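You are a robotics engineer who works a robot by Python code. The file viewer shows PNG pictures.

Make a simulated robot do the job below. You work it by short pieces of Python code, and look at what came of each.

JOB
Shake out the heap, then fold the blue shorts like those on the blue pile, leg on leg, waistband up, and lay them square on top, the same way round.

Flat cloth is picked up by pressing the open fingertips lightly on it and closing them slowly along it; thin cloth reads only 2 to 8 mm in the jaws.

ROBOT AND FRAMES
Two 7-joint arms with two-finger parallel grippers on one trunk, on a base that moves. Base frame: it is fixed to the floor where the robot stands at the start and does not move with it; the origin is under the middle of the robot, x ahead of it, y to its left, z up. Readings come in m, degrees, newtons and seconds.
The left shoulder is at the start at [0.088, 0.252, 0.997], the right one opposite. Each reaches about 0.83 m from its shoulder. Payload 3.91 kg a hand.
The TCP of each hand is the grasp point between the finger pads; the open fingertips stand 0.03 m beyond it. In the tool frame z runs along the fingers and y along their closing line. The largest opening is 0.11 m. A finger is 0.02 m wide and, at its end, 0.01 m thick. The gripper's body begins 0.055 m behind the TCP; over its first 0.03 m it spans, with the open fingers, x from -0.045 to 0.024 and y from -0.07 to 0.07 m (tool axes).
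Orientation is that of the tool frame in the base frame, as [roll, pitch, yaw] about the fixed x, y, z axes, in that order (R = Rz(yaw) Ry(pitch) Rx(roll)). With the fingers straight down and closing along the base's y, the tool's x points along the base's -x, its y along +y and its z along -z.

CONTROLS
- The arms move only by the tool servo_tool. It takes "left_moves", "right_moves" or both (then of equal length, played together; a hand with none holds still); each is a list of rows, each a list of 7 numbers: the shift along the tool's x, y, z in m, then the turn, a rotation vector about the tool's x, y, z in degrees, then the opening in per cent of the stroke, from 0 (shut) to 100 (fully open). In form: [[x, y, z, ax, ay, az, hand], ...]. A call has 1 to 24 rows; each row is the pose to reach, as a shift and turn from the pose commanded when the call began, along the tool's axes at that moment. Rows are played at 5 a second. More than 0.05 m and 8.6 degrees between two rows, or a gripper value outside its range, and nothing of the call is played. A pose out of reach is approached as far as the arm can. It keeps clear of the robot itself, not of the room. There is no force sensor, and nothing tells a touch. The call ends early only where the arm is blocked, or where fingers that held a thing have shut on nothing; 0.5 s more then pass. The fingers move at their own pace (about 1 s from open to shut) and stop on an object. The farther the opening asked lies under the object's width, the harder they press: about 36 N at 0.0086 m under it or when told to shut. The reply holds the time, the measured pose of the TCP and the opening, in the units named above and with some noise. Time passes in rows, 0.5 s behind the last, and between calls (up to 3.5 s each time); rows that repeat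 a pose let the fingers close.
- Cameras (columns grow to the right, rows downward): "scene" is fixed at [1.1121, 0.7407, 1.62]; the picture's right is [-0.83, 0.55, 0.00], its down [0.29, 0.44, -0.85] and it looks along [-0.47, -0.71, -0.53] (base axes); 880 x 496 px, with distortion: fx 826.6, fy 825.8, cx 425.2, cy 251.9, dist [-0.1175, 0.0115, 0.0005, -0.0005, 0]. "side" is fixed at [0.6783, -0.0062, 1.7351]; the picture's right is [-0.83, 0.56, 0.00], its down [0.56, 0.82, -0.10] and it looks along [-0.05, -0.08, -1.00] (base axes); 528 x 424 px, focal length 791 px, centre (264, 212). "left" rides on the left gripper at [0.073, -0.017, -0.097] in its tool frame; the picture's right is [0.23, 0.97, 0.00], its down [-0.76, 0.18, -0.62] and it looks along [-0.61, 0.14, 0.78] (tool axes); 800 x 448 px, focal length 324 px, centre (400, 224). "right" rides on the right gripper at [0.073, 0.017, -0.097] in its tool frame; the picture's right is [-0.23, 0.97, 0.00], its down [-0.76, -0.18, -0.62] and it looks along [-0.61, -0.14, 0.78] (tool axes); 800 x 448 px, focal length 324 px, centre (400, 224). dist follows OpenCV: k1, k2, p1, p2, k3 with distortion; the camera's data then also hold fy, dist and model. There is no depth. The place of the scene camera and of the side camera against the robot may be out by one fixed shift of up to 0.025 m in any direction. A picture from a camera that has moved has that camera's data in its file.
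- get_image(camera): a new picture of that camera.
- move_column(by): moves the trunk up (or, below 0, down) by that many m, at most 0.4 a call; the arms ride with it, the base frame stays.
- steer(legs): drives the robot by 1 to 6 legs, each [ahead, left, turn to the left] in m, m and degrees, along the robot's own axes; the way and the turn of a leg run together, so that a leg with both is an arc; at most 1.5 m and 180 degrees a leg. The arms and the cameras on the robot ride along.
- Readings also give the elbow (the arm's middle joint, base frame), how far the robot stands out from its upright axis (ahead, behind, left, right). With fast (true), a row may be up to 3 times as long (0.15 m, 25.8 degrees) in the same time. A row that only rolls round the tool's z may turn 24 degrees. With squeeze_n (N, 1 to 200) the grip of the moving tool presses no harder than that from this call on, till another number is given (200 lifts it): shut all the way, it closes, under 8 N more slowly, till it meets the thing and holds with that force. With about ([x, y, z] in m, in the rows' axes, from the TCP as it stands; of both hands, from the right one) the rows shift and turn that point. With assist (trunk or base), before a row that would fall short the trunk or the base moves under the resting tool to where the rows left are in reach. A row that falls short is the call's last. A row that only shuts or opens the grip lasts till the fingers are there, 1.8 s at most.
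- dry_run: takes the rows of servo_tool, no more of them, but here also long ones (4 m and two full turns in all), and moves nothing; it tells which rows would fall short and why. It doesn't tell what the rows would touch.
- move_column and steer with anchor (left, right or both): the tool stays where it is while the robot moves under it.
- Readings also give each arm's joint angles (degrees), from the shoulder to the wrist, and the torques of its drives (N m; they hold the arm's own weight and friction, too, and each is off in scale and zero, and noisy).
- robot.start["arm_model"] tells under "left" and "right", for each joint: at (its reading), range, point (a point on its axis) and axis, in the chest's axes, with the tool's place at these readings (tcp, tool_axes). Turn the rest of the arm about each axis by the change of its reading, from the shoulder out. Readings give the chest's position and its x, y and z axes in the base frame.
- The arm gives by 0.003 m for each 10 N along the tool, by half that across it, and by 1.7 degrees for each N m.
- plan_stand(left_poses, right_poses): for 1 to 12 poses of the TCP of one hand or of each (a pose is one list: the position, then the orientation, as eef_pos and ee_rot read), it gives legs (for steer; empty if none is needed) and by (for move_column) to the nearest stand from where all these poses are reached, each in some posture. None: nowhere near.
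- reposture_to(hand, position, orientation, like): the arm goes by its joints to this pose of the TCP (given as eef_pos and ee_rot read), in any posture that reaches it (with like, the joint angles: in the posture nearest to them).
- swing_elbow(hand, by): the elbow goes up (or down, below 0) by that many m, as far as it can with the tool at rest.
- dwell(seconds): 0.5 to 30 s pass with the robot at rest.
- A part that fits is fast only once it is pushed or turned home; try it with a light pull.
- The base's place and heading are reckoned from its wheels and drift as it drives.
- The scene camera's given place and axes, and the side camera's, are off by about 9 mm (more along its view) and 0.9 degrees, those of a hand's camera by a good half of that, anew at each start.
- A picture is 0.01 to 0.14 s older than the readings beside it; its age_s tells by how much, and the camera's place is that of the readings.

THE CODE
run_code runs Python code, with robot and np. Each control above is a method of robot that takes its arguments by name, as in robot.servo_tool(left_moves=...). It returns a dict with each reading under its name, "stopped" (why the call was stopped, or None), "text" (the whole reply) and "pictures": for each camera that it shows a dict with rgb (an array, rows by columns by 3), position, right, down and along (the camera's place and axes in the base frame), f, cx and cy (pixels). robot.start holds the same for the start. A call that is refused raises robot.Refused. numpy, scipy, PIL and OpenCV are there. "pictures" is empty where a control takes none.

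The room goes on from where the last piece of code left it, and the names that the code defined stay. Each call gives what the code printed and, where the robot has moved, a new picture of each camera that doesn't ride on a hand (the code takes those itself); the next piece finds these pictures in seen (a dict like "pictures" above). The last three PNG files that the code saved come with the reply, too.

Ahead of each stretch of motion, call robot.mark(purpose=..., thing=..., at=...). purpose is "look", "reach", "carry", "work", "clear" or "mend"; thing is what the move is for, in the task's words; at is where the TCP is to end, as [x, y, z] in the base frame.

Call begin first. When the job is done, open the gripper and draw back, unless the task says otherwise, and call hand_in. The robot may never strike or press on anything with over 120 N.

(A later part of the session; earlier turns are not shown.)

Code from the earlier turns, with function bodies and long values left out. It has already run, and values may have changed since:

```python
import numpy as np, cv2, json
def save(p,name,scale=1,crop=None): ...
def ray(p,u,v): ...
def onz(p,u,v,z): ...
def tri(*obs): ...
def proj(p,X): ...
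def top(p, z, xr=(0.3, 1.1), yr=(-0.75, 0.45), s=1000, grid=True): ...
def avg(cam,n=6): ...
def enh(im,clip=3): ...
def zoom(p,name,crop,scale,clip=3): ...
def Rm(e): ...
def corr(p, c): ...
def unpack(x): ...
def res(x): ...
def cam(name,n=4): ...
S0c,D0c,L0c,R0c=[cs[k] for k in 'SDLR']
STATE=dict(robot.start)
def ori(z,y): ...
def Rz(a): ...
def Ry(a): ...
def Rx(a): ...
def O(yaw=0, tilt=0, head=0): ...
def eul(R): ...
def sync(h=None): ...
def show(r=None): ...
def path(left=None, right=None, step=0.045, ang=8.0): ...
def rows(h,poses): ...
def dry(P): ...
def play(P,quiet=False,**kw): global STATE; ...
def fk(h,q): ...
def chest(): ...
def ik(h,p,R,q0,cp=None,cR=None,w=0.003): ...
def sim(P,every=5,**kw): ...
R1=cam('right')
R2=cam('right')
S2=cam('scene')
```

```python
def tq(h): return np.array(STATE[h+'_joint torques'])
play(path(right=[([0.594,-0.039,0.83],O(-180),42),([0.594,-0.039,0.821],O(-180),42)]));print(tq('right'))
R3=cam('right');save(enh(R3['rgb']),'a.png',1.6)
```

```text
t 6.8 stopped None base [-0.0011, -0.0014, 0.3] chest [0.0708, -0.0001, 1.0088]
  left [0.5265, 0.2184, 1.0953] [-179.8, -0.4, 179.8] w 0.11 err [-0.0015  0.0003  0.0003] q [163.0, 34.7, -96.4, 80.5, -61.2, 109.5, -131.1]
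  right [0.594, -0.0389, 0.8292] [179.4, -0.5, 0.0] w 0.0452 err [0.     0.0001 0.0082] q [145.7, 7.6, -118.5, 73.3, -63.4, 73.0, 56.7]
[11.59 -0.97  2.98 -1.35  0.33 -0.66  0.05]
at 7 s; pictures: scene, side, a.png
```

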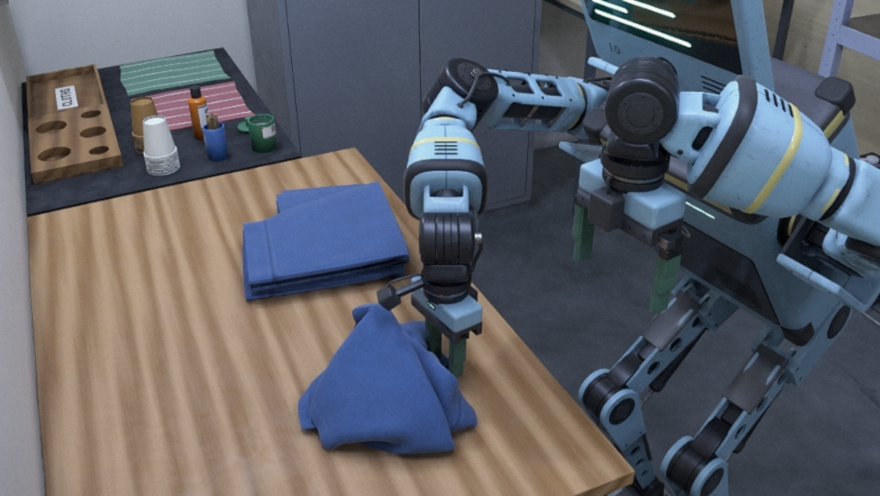

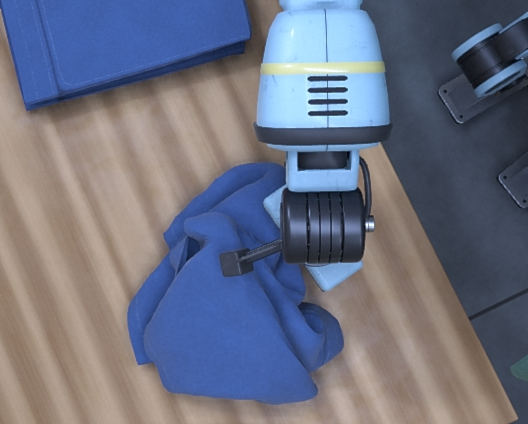

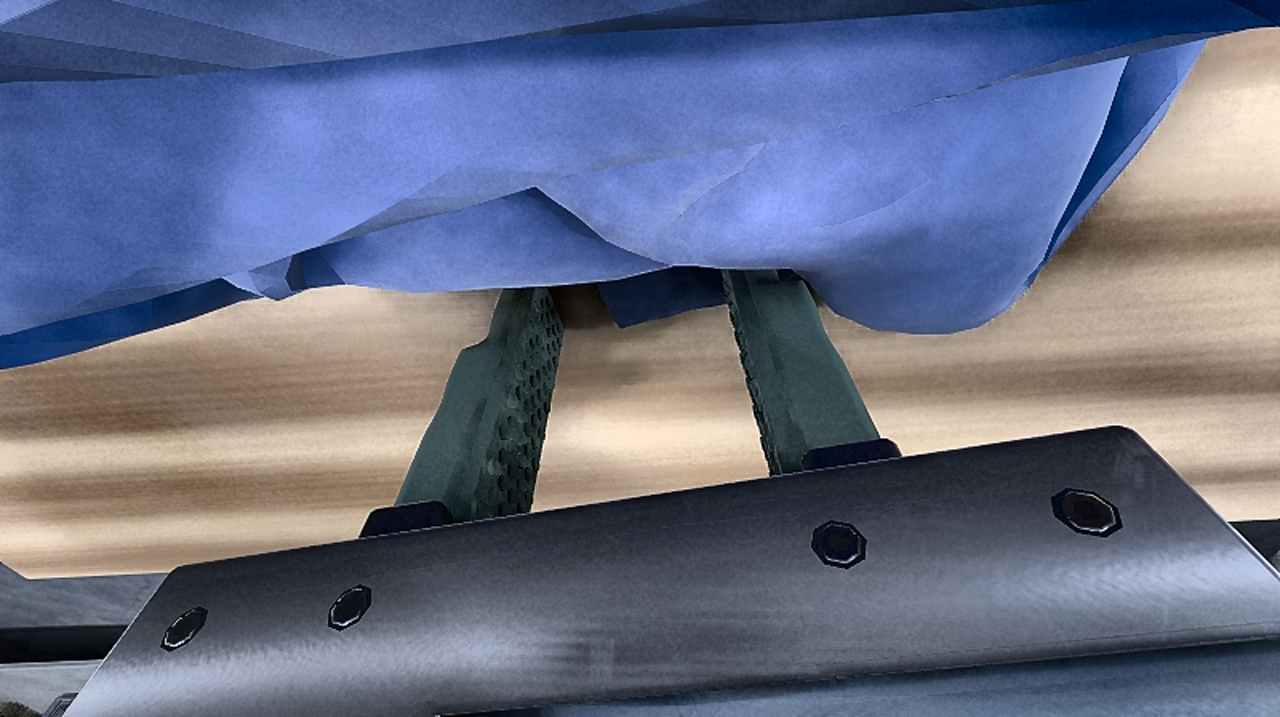

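```python
robot.mark(purpose='reach',thing='waistband corner of the blue shorts',at=[0.594,-0.039,0.826])
play(path(right=[([0.594,-0.039,0.8255],None,38),(None,None,0,8),(None,None,0,1)]));print(tq('right'))
R3=cam('right');save(enh(R3['rgb']),'a.png',1.6)
```

```text
t 9.5 stopped None base [-0.0011, -0.0014, 0.3] chest [0.0716, -0.0001, 1.0088]
  left [0.5271, 0.2182, 1.0953] [-179.8, -0.4, 179.8] w 0.11 err [-0.0009  0.0001  0.0003] q [163.0, 34.7, -96.4, 80.4, -61.2, 109.5, -131.1]
  right [0.5945, -0.0394, 0.8297] [179.7, -0.4, -0.2] w 0.009 err [ 0.0005 -0.0004  0.0042] q [145.6, 7.9, -118.3, 73.4, -63.3, 73.1, 56.7]
[15.13  0.57  4.83 -1.15  0.39 -0.21  0.03]
at 10 s; pictures: scene, side, a.png
```

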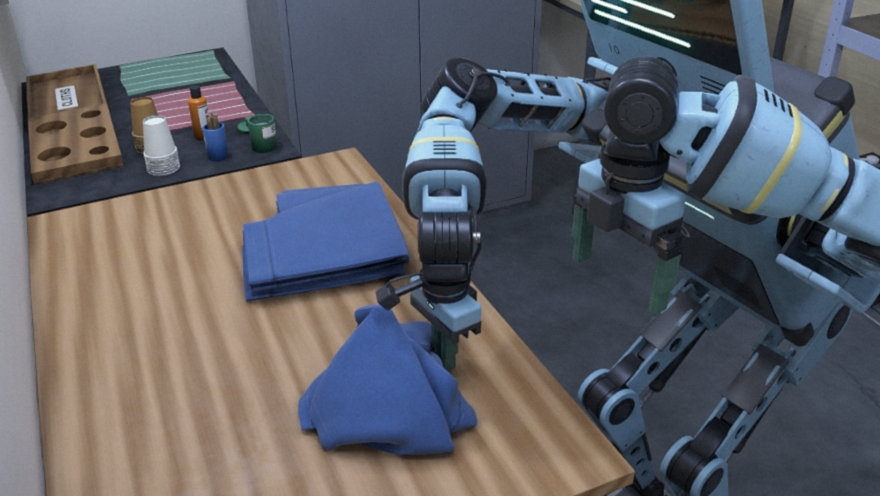

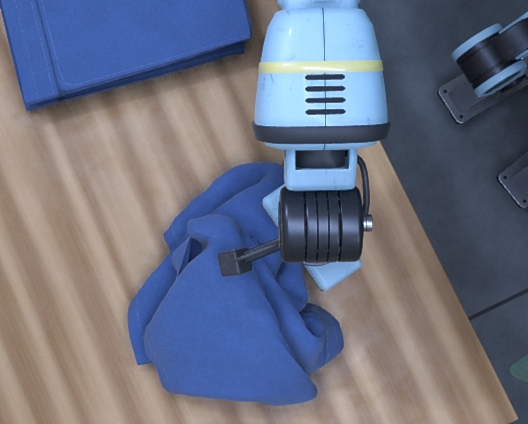

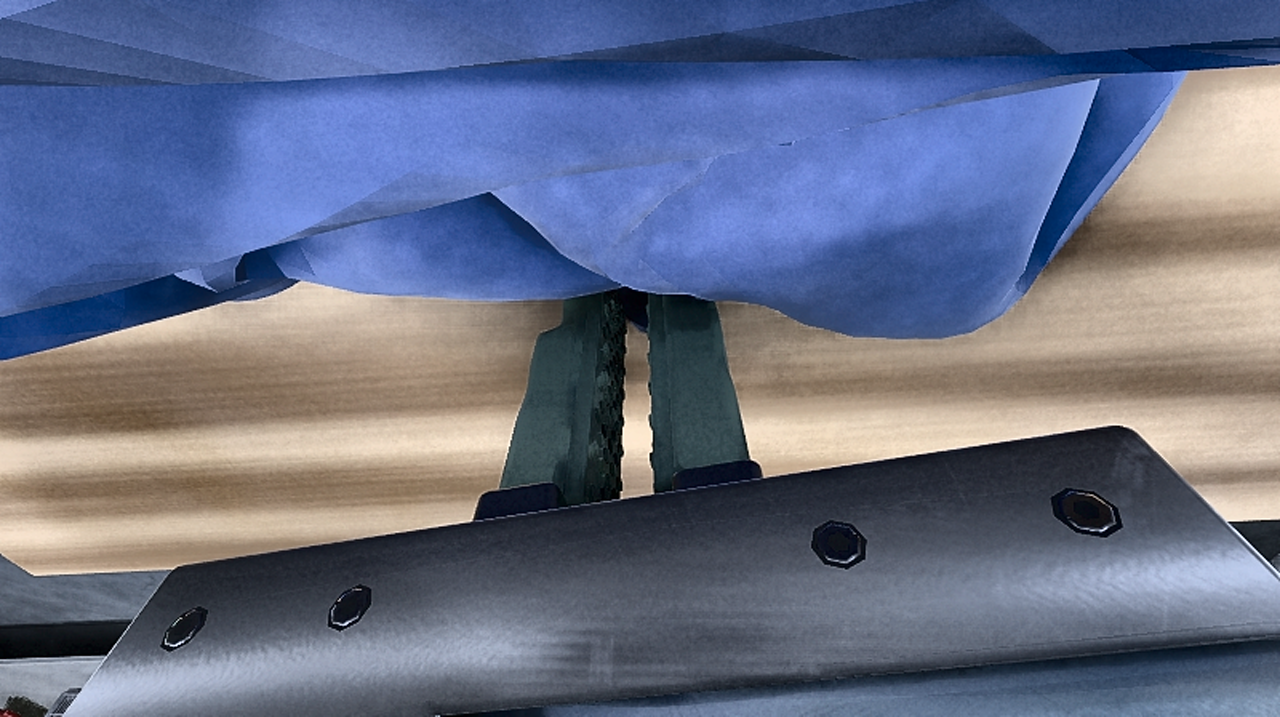

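```python
robot.mark(purpose='work',thing='heap of blue shorts, lift by the waistband corner',at=[0.62,-0.13,1.40])
P=path(right=[([0.585,-0.039,0.845],O(-180),0),([0.56,-0.04,0.92],O(-170),0,3),([0.58,-0.06,1.1],O(-135,20),0),([0.62,-0.13,1.40],O(-90,60),0)],step=0.04)
play(P)
R4=cam('right');L4=cam('left');S4=cam('scene')
save(enh(R4['rgb']),'a.png',1.5);save(enh(L4['rgb']),'b.png',1.5)
```

```text
t 13.8 stopped None base [-0.001, -0.0014, 0.3] chest [0.0722, -0.0001, 1.0095]
  left [0.528, 0.2184, 1.0953] [-179.8, -0.5, 179.8] w 0.11 err [0.     0.0003 0.0003] q [162.9, 34.7, -96.4, 80.5, -61.2, 109.4, -131.1]
  right [0.6199, -0.13, 1.4002] [120.3, -0.2, 90.0] w 0.0031 err [-0.0001  0.      0.0002] q [169.5, 1.1, -51.2, 32.7, -130.9, 95.1, -65.8]
at 14 s; pictures: scene, side, a.png, b.png
```

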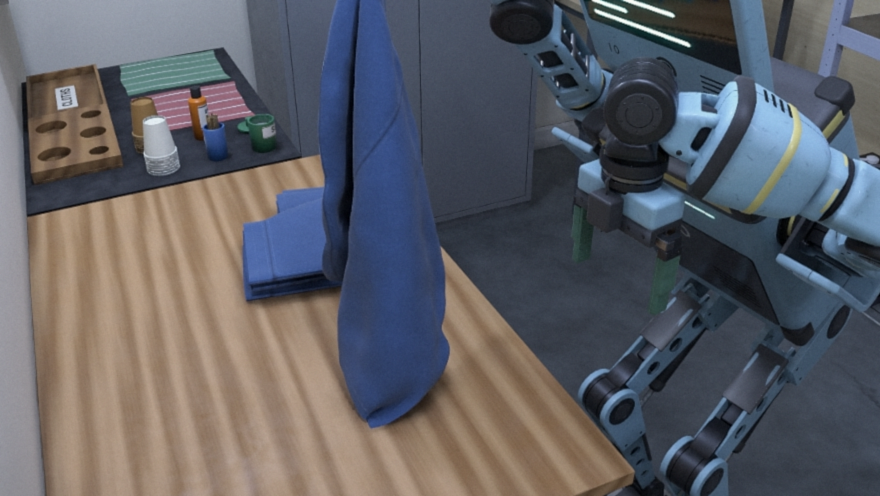

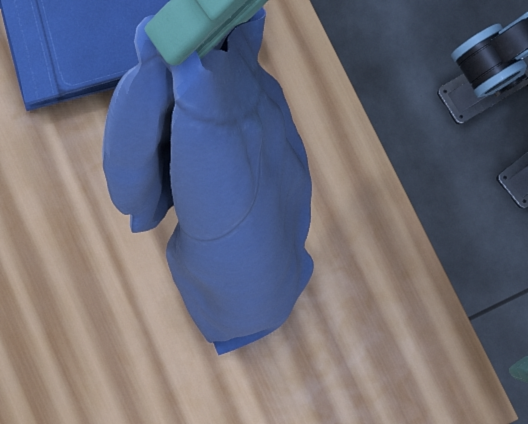

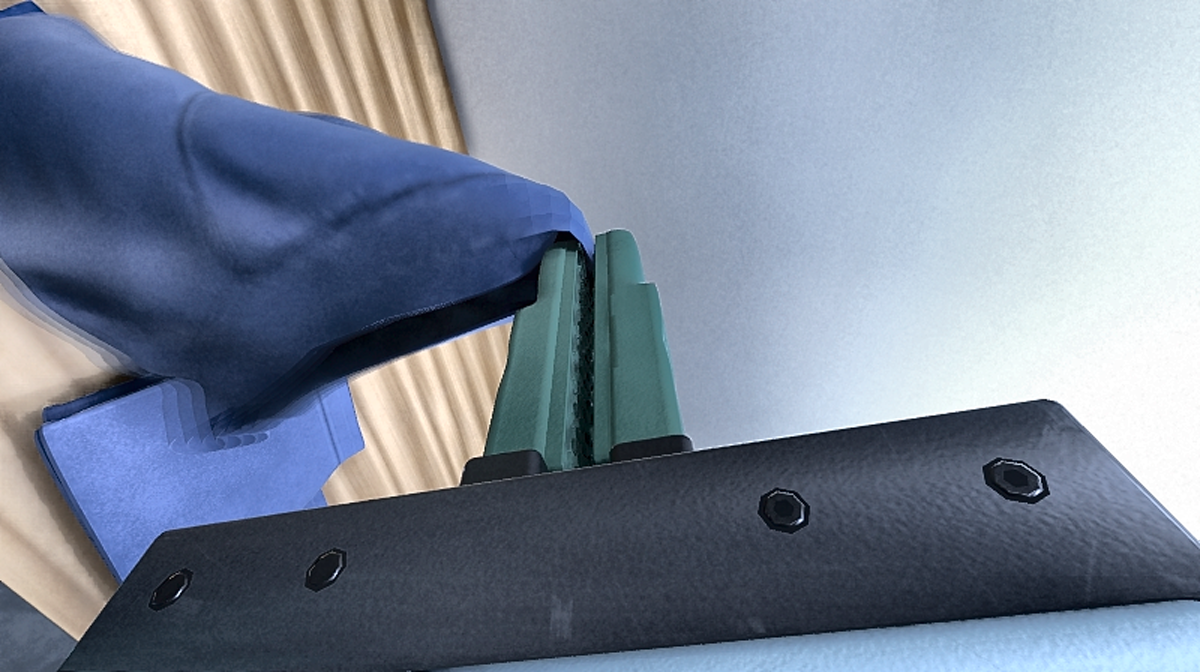

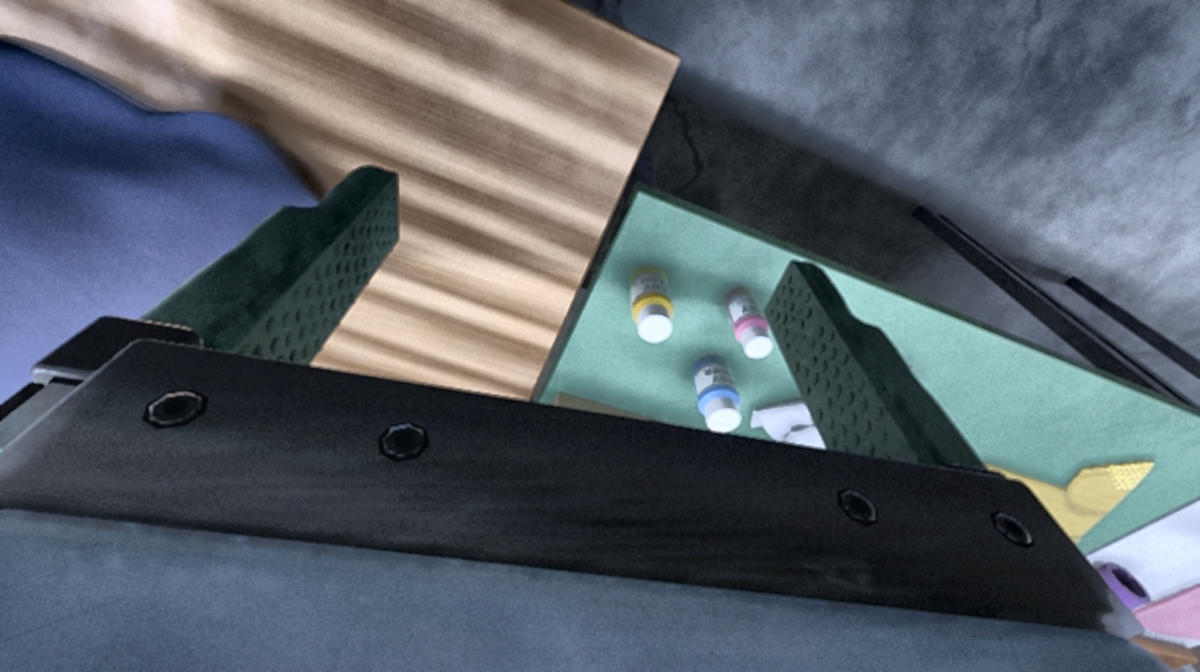

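```python
R4=cam('right',1);D4=cam('side',1);S4=cam('scene',1)
zoom(R4,'a.png',(0,0,420,330),3)
zoom(D4,'b.png',(80,0,340,380),3)
zoom(S4,'c.png',(290,0,480,440),2.8)
tipR=np.array(STATE['right_eef_pos'])+Rm(STATE['right_ee_rot'])@[0,0,0.03];print(tipR)
```

```text
[ 0.64580187 -0.12994717  1.38506426]
at 18 s; pictures: a.png, b.png, c.png
```

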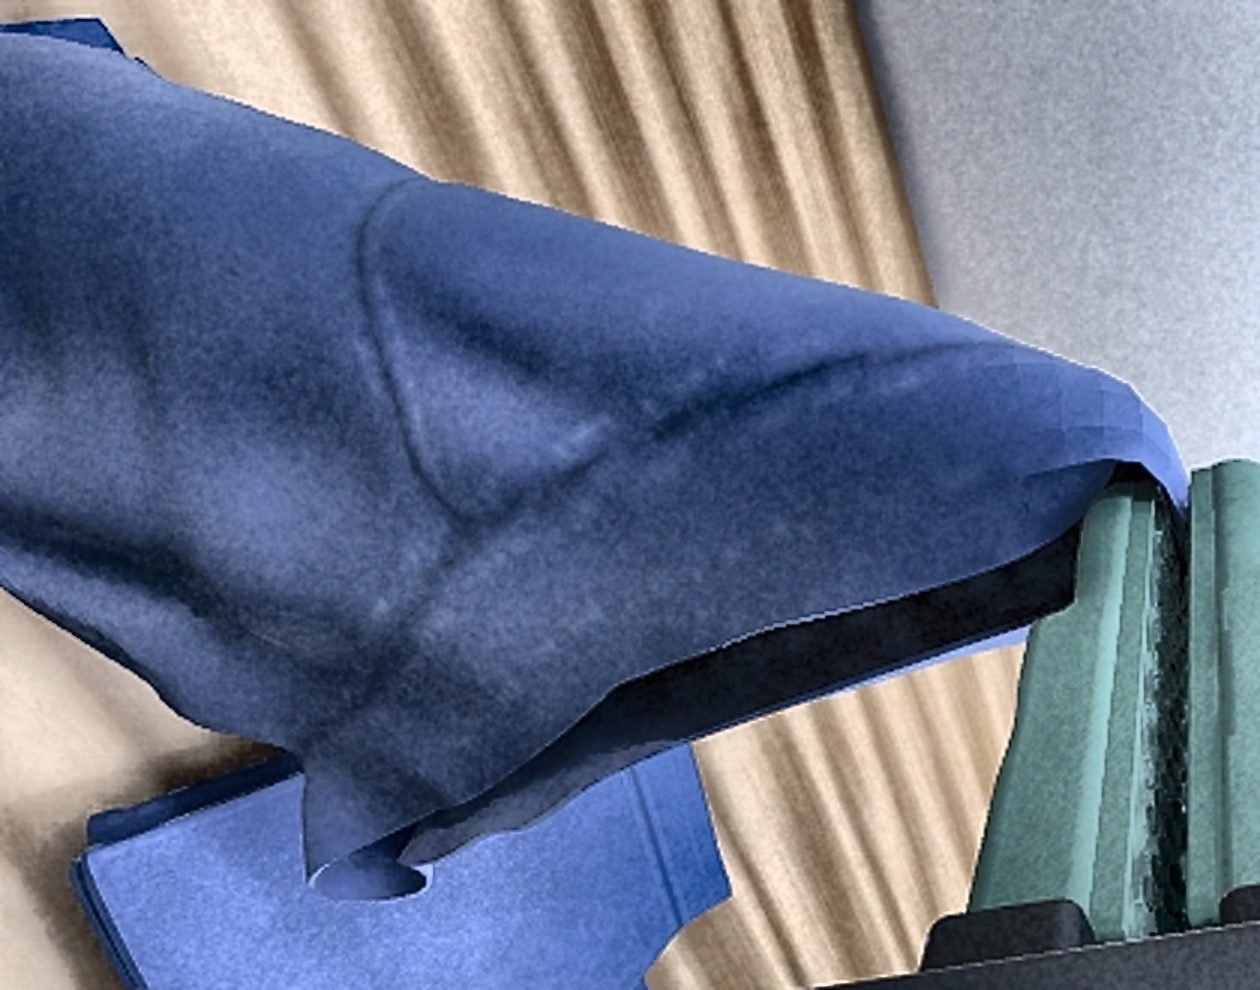

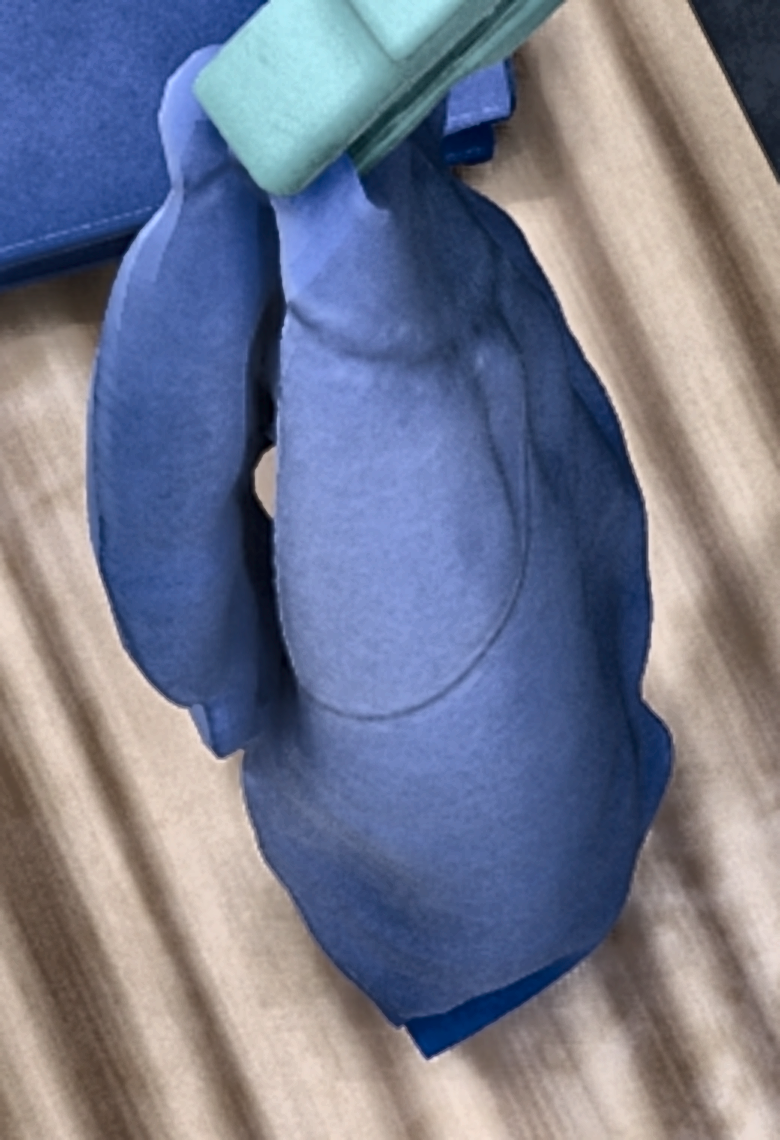

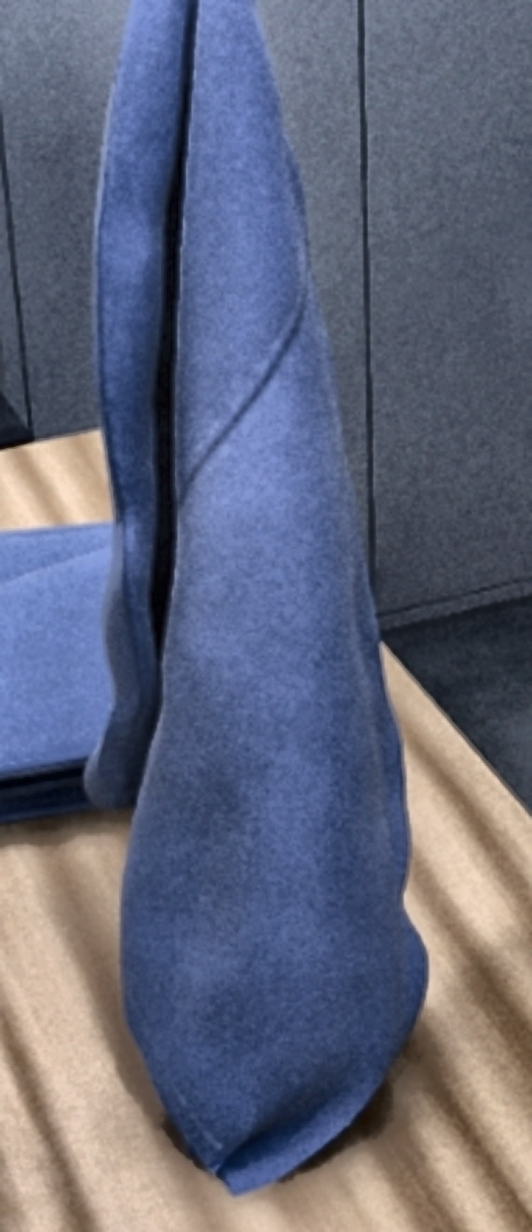

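```python
def atdist(p,u,v,X,d):
    o,r=ray(p,u,v);b=(o-X)@r;c=(o-X)@(o-X)-d*d;return o+r*(-b+np.sqrt(b*b-c))
for uv,ds in [((610,690),(0.1,0.15)),((400,850),(0.2,0.25)),((310,880),(0.25,0.3)),((428,875),(0.3,0.35)),((400,860),(0.3,0.35))]:
    for d in ds:
        X=atdist(R4,uv[0]/3,uv[1]/3,tipR,d);print(uv,d,X.round(3),proj(S4,X).round(),proj(D4,X).round(),proj(L4,X).round())
print('pocket/band',tri((R4,480/3,525/3),(S4,290+303/2.8,200/2.8)))
print('low tip',tri((R4,97/3,18/3),(S4,290+237/2.8,1192/2.8),(D4,80+429/3,1058/3)))
R5=cam('right',4);zoom(R5,'a.png',(70,210,230,320),7,clip=4)
L5=cam('left',1);save(enh(L5['rgb']),'b.png',1.5)
```

```text
(610, 690) 0.1 [ 0.596 -0.136  1.299] [399.  11.] [246.  26.] [2638. -447.]
(610, 690) 0.15 [ 0.612 -0.163  1.243] [379.  51.] [202.  37.] [ 67884. -13860.]
(400, 850) 0.2 [ 0.568 -0.18   1.208] [402.  66.] [247.  -3.] [40485. -2116.]
(400, 850) 0.25 [ 0.572 -0.203  1.158] [392.  95.] [226.  -0.] [-3489.   143.]
(310, 880) 0.25 [ 0.555 -0.194  1.161] [405.  93.] [252.  -4.] [-5230.   -25.]
(310, 880) 0.3 [ 0.556 -0.216  1.112] [398. 120.] [236.  -2.] [-1932.   -55.]
(428, 875) 0.3 [ 0.575 -0.236  1.114] [379. 117.] [202. -10.] [-1778.    35.]
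(428, 875) 0.35 [ 0.578 -0.26   1.067] [370. 141.] [187.  -9.] [-1102.     6.]
(400, 860) 0.3 [ 0.573 -0.228  1.111] [383. 120.] [209.  -2.] [-1673.    34.]
(400, 860) 0.35 [ 0.577 -0.251  1.064] [374. 145.] [195.  -0.] [-1037.     5.]
pocket/band (array([ 0.6125, -0.1216,  1.2292]), [0.0042, 0.0042])
low tip (array([0.7457, 0.0144, 0.7935]), [0.0064, 0.0029, 0.004])
at 19 s; pictures: a.png, b.png
```

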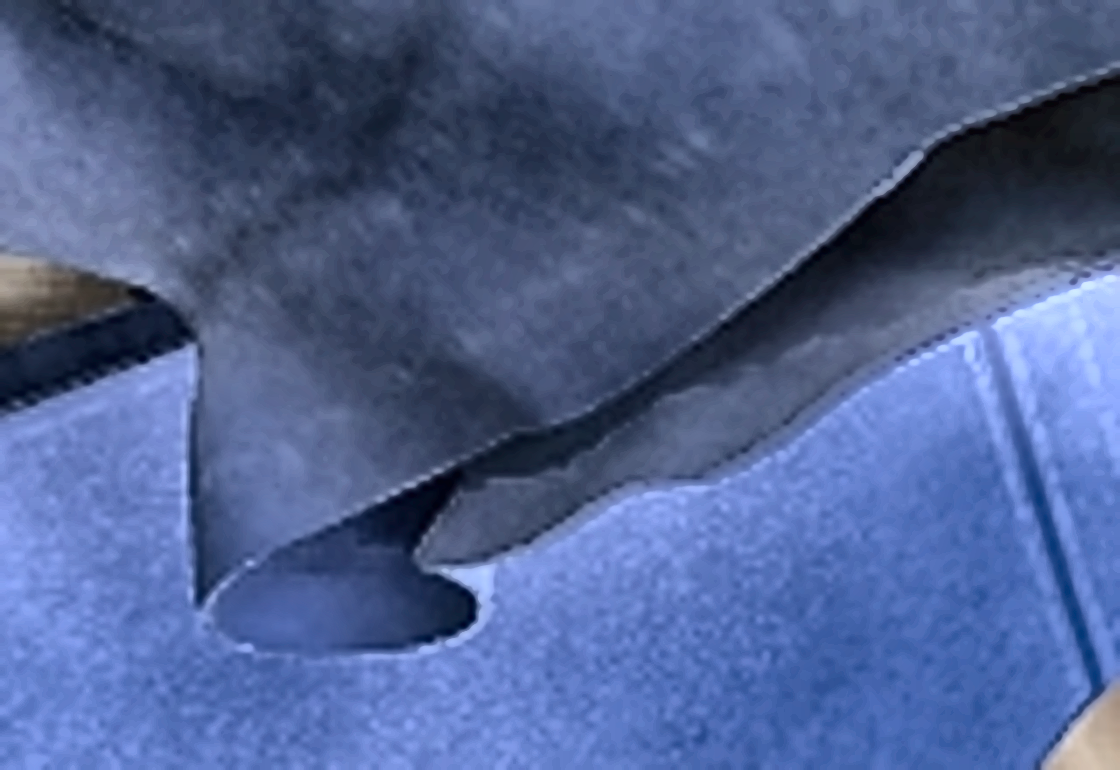

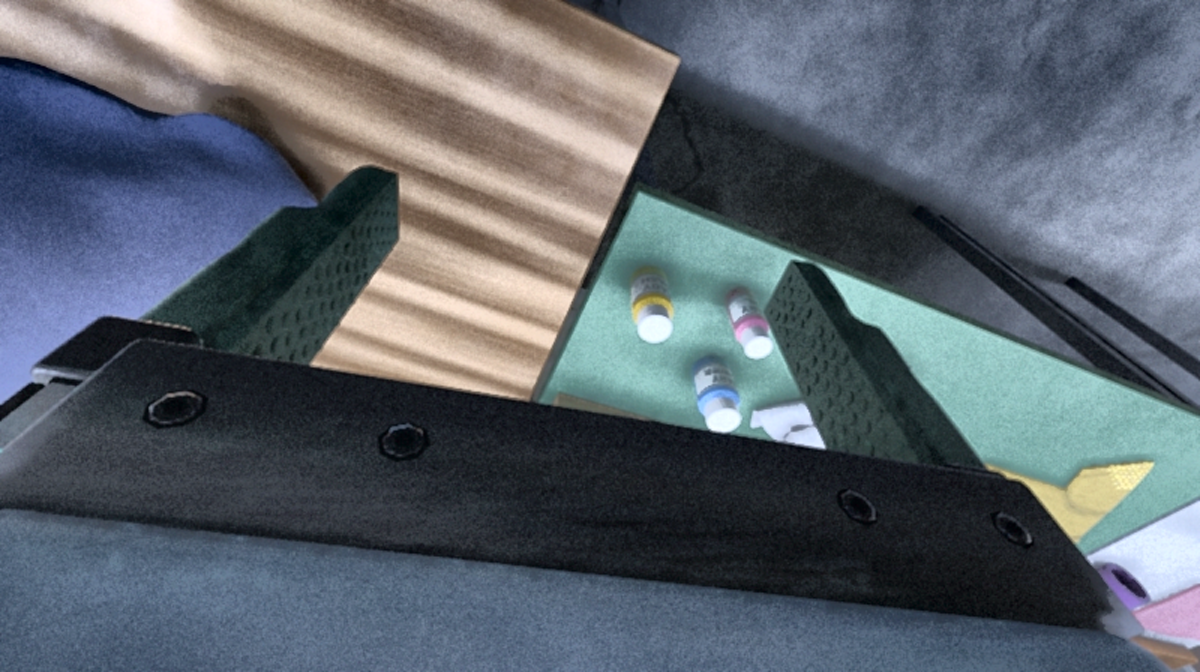

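```python
q=np.array(STATE['right_joint angles'],float)
for p,R in [([0.6,-0.05,1.38],O(-200,25)),([0.6,-0.05,1.33],O(-200,30)),([0.6,-0.1,1.38],O(-200,40)),([0.55,-0.05,1.3],O(-200,25))]:
    print(p,[np.round(a,3) for a in ik('right',p,R,q+[0,0,0,0,0,0,100])])
    print(robot.plan_stand(right_poses=[[*p,*eul(R)]])['text'])
print(robot.plan_stand(right_poses=[[0.6,-0.05,1.45,*eul(O(-200,5))]]))
```

```text
[0.6, -0.05, 1.38] [array([ 168.   ,  -14.079,  -11.07 ,   21.337, -162.   ,  113.   ,
         41.374]), np.float64(0.048), np.float64(14.063)]
legs: [[0.15, 0.075, 0.0]]
by: 0.2
[0.6, -0.05, 1.33] [array([ 168.   ,  -15.575,  -13.115,   16.792, -162.   ,  112.465,
         41.118]), np.float64(0.02), np.float64(5.277)]
legs: [[0.075, 0.075, 0.0]]
by: 0.2
[0.6, -0.1, 1.38] [array([ 168.   ,   -9.993,  -16.061,   24.287, -162.   ,  110.39 ,
         37.315]), np.float64(0.019), np.float64(4.948)]
legs: [[0.075, 0.0, 0.0]]
by: 0.2
[0.55, -0.05, 1.3] [array([168.   ,   0.897, -66.241,  42.688, -95.858, 113.   ,  63.887]), np.float64(0.013), np.float64(5.723)]
legs: [[0.075, 0.075, 0.0]]
by: 0.1
{'stopped': None, 'text': 'legs: [[0.225, 0.075, 0.0], [0.0, 0.0, 15.0]]\nby: 0.2', 'legs': [[0.225, 0.075, 0.0], [0.0, 0.0, 15.0]], 'by': 0.2, 'pictures': {}}
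at 19 s; pictures: scene, side
```

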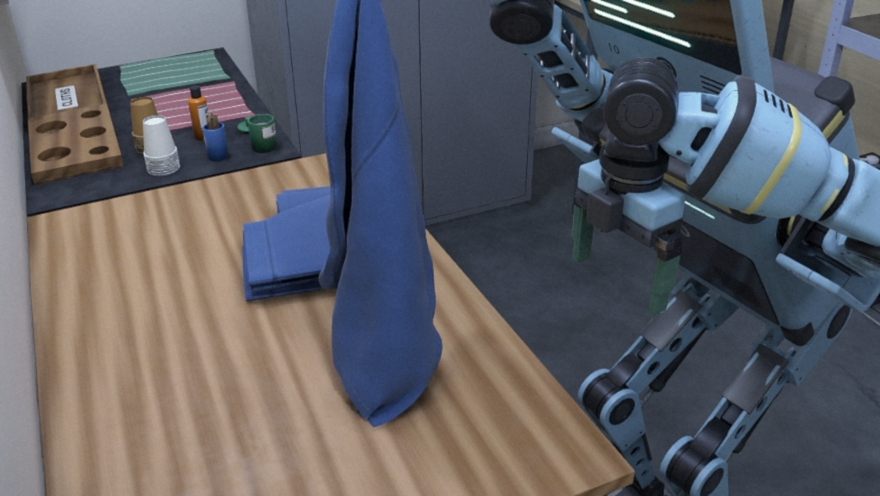

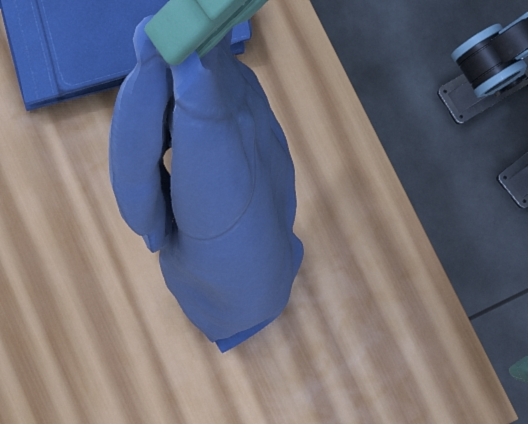

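```python
def ride(r):
    global STATE
    STATE=r;sync();show();return r
def leg_to(x,y,hd):
    x0,y0,h0=STATE['robot x, y, heading'];d=Rz(-h0)@np.array([x-x0,y-y0,0]);return [float(d[0]),float(d[1]),float(hd-h0)]
robot.mark(purpose='carry',thing='blue shorts, to the free part of the table',at=[0.735,-0.17,1.40])
r=ride(robot.steer(legs=[leg_to(0.17,0.11,-15)]));print(r['text'])
r=ride(robot.move_column(by=0.2,anchor='both'));print(r['text'])
```

```text
t 20.6 stopped None base [0.1837, 0.0837, -15.7] chest [0.2526, 0.0655, 1.0094]
  left [0.7507, 0.1524, 1.0944] [-179.8, -0.5, 164.1] w 0.11 err [0. 0. 0.] q [162.9, 34.7, -96.4, 80.6, -61.2, 109.4, -131.1]
  right [0.7452, -0.2079, 1.3993] [120.1, 0.0, 74.3] w 0.0031 err [0. 0. 0.] q [169.1, 1.5, -51.3, 33.8, -130.9, 95.2, -65.5]
time_s: 20.6
left_eef_pos: [0.7507, 0.1524, 1.0944]
left_ee_rot: [-179.8, -0.5, 164.1]
left_grip_width: 0.11
left_joint angles: [162.9, 34.7, -96.4, 80.6, -61.2, 109.4, -131.1]
left_joint torques: [14.13, -2.03, 5.98, -4.09, 0.08, 0.01, 0.07]
left_elbow: [0.6059, 0.399, 1.17]
right_eef_pos: [0.7452, -0.2079, 1.3993]
right_ee_rot: [120.1, 0.0, 74.3]
right_grip_width: 0.0031
right_joint angles: [169.1, 1.5, -51.3, 33.8, -130.9, 95.2, -65.5]
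right_joint torques: [16.62, 1.8, 2.46, 1.59, -0.44, -1.27, -0.02]
right_elbow: [0.425, -0.229, 1.24]
trunk travel left (down, up): [-0.257, 0.258]
robot x, y, heading: [0.1837, 0.0837, -15.7]
stands out: [0.65, 0.32, 0.49, 0.32]
chest position: [0.2526, 0.0655, 1.0094]
chest axes: [[0.7798, -0.2195, -0.5863], [0.2708, 0.9626, -0.0001], [0.5644, -0.1587, 0.8101]]
t 24.3 stopped None base [0.1841, 0.0839, -15.7] chest [0.2083, 0.0781, 1.2058]
  left [0.7509, 0.152, 1.0934] [-179.8, -0.7, 164.1] w 0.11 err [0. 0. 0.] q [132.7, 37.5, -109.4, 90.4, -71.2, 85.4, -131.2]
  right [0.7461, -0.2083, 1.3982] [120.2, 0.0, 74.4] w 0.0031 err [0. 0. 0.] q [124.9, 20.4, -57.8, 82.5, -132.6, 94.9, -42.1]
time_s: 24.3
left_eef_pos: [0.7509, 0.152, 1.0934]
left_ee_rot: [-179.8, -0.7, 164.1]
left_grip_width: 0.11
left_joint angles: [132.7, 37.5, -109.4, 90.4, -71.2, 85.4, -131.2]
left_joint torques: [15.97, -1.05, 7.04, -3.13, 0.1, 0.04, 0.07]
left_elbow: [0.596, 0.418, 1.3001]
right_eef_pos: [0.7461, -0.2083, 1.3982]
right_ee_rot: [120.2, 0.0, 74.4]
right_grip_width: 0.0031
right_joint angles: [124.9, 20.4, -57.8, 82.5, -132.6, 94.9, -42.1]
right_joint torques: [19.54, -0.78, 7.27, -0.07, -0.85, -0.77, -0.02]
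right_elbow: [0.4267, -0.341, 1.2989]
trunk travel left (down, up): [-0.457, 0.058]
robot x, y, heading: [0.1841, 0.0839, -15.7]
stands out: [0.65, 0.28, 0.51, 0.42]
chest position: [0.2083, 0.0781, 1.2058]
chest axes: [[0.9063, -0.2552, -0.3368], [0.271, 0.9626, 0.0], [0.3242, -0.0913, 0.9416]]
at 24 s; pictures: scene, side
```

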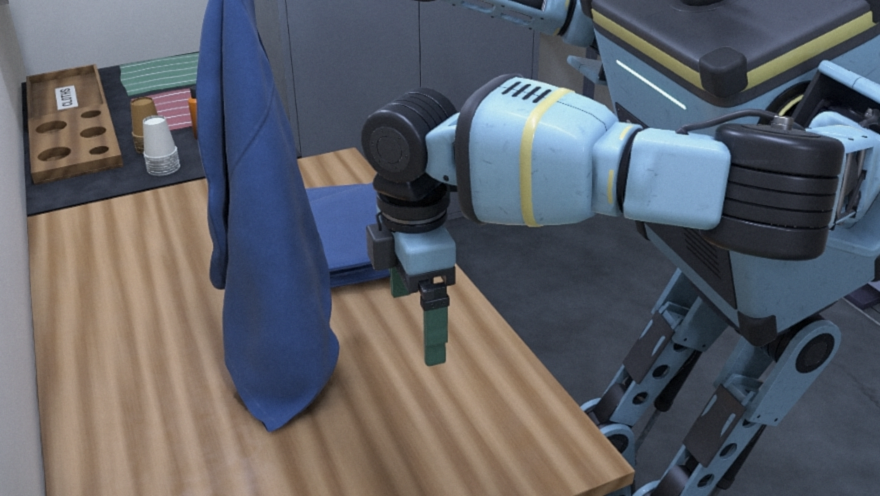

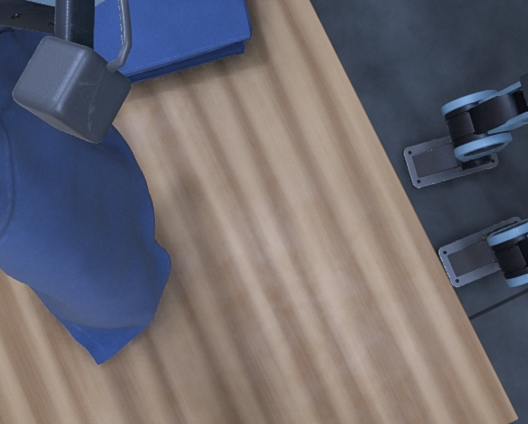

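```python
def W(x,y,z):
    bx,by,h=STATE['robot x, y, heading'];return np.array([bx,by,0])+Rz(h)@np.array([x,y,z])
def Winv(p):
    bx,by,h=STATE['robot x, y, heading'];return Rz(-h)@(np.array(p)-[bx,by,0])
def WO(*a,**k): return Rz(STATE['robot x, y, heading'][2])@O(*a,**k)
P=path(right=[(W(0.59,-0.12,1.43),WO(-140,40),0),(W(0.57,-0.11,1.44),WO(-195,28),0)],
       left=[(W(0.52,0.2,1.16),WO(70,30,-40),80),(W(0.45,0.14,1.2),WO(135,60,-45),60)])
sim(P);r=dry(P)
```

```text
left 4 [0.745 0.144 1.127] [ 136.   45. -108.   98.  -69.   74.  -97.] 0.0 0.0
left 9 [0.739 0.136 1.16 ] [ 142.   51. -109.  109.  -77.   61.  -54.] 0.0 0.0
left 14 [0.697 0.116 1.18 ] [ 143.   58. -108.  120.  -79.   47.  -17.] 0.0 0.0
left 19 [0.655 0.097 1.2  ] [ 142.   62. -106.  134. -107.   38.   43.] 0.0 0.0
right 4 [ 0.733 -0.2    1.414] [ 128.   14.  -53.   72. -131.  105.  -22.] 0.0 0.0
right 9 [ 0.72  -0.191  1.43 ] [ 131.    8.  -47.   61. -128.  113.   -3.] 0.0 0.0
right 14 [ 0.711 -0.184  1.435] [ 138.    7.  -56.   53. -118.  113.   26.] 0.0 0.0
right 19 [ 0.703 -0.176  1.44 ] [ 143.    6.  -63.   45. -107.  113.   52.] 0.0 0.0
20 rows: every row is in reach
at 26 s; pictures: scene, side
```

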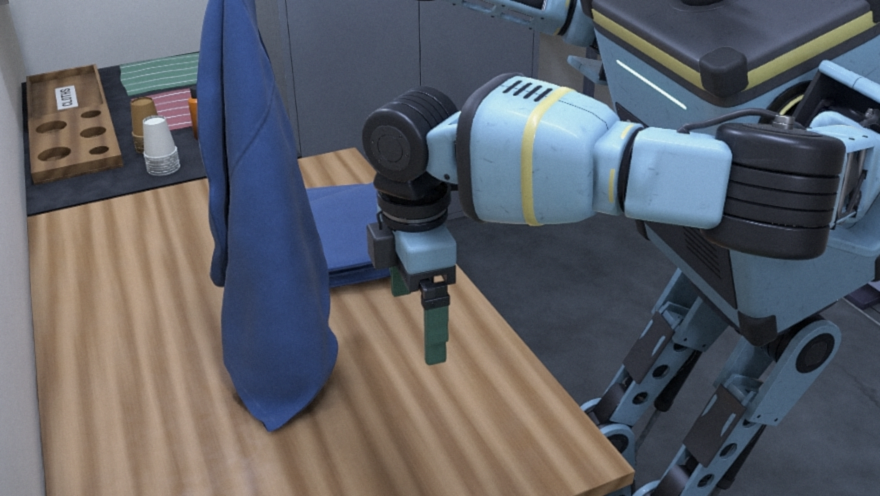

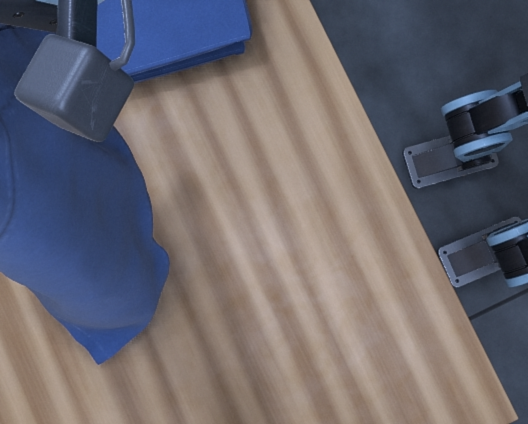

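```python
robot.mark(purpose='reach',thing='second waistband corner of the blue shorts',at=W(0.45,0.14,1.2).tolist())
play(P)
L5=cam('left',1);R5=cam('right',1);S5=cam('scene',1)
save(enh(L5['rgb']),'a.png',1.6);save(enh(R5['rgb']),'b.png',1.5)
```

```text
t 30.2 stopped None base [0.184, 0.0838, -15.7] chest [0.2078, 0.0783, 1.2063]
  left [0.6542, 0.0974, 1.201] [179.9, -60.2, -60.8] w 0.066 err [-0.001   0.0005  0.001 ] q [143.0, 62.5, -107.1, 134.2, -106.5, 36.7, 42.9]
  right [0.7014, -0.1759, 1.4414] [-172.0, -27.0, -32.7] w 0.0031 err [-0.0017  0.0003  0.0014] q [145.6, 7.1, -70.6, 45.1, -98.9, 109.9, 52.9]
at 30 s; pictures: scene, side, a.png, b.png
```

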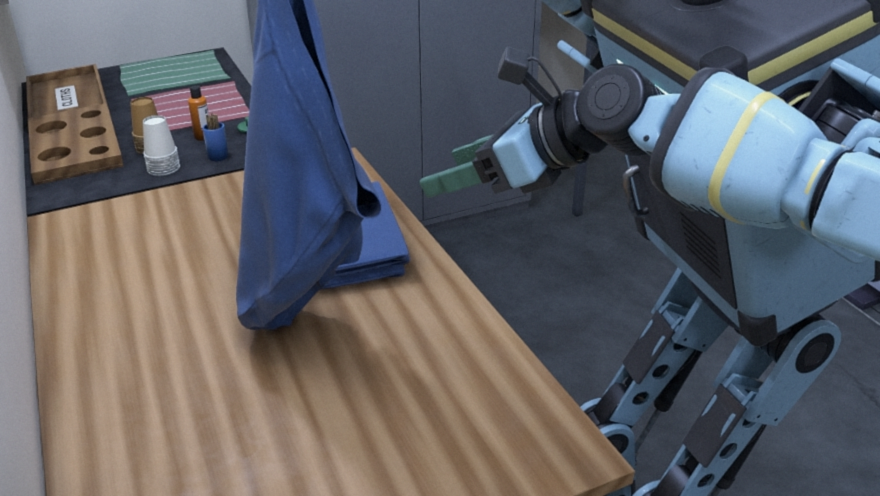

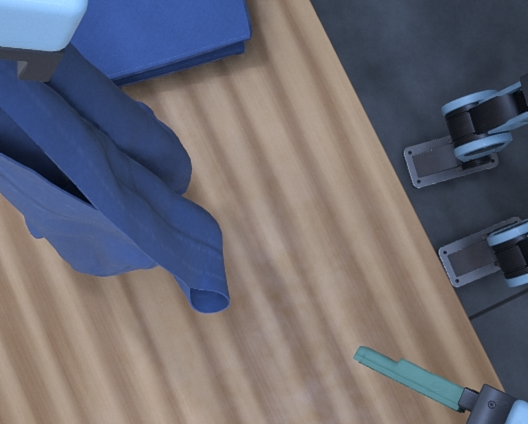

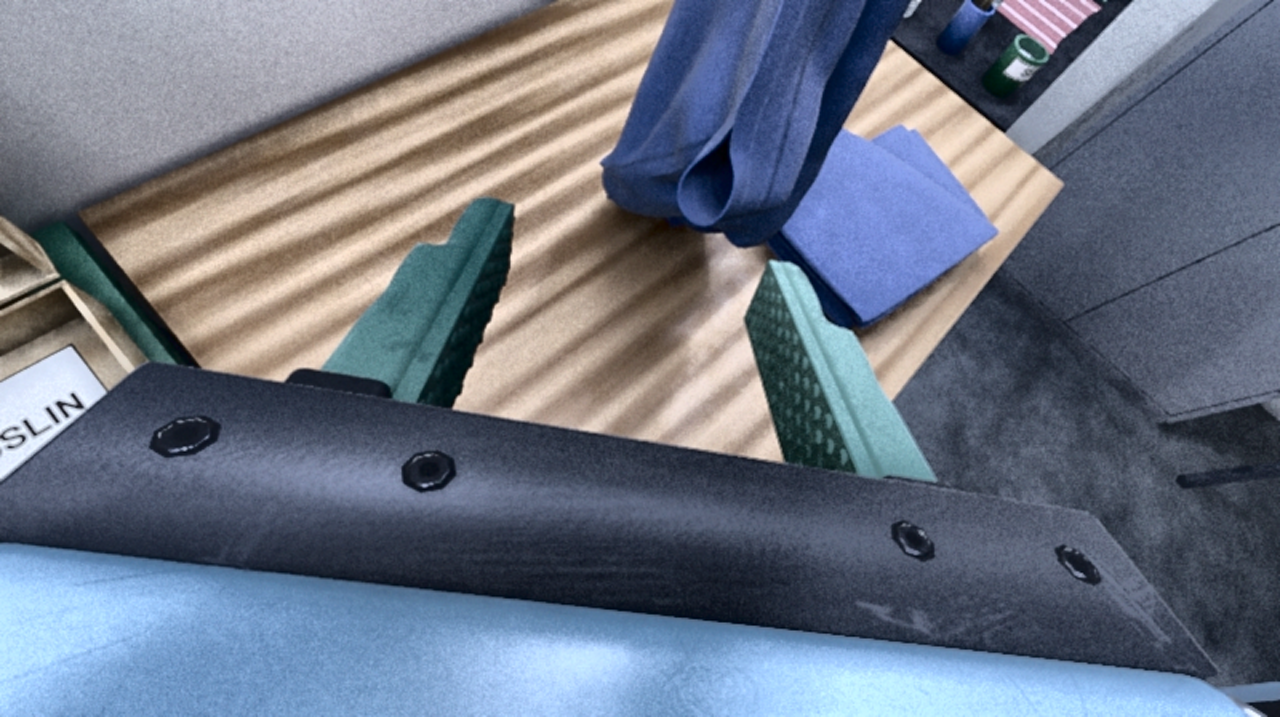

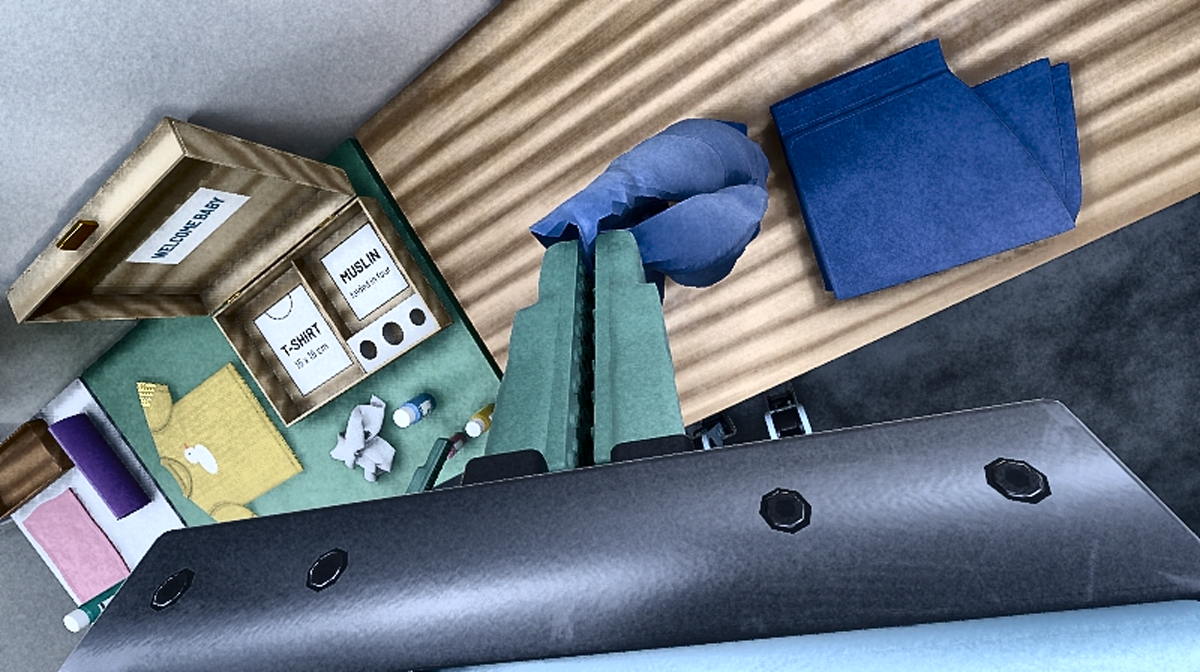

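```python
L5=cam('left',1);D5=cam('side',1);S5=cam('scene',1);R5=cam('right',1)
zoom(L5,'a.png',(340,0,600,200),5)
zoom(D5,'b.png',(60,130,300,340),5)
zoom(S5,'c.png',(220,80,440,350),4.5)
```

```text
at 34 s; pictures: a.png, b.png, c.png
```

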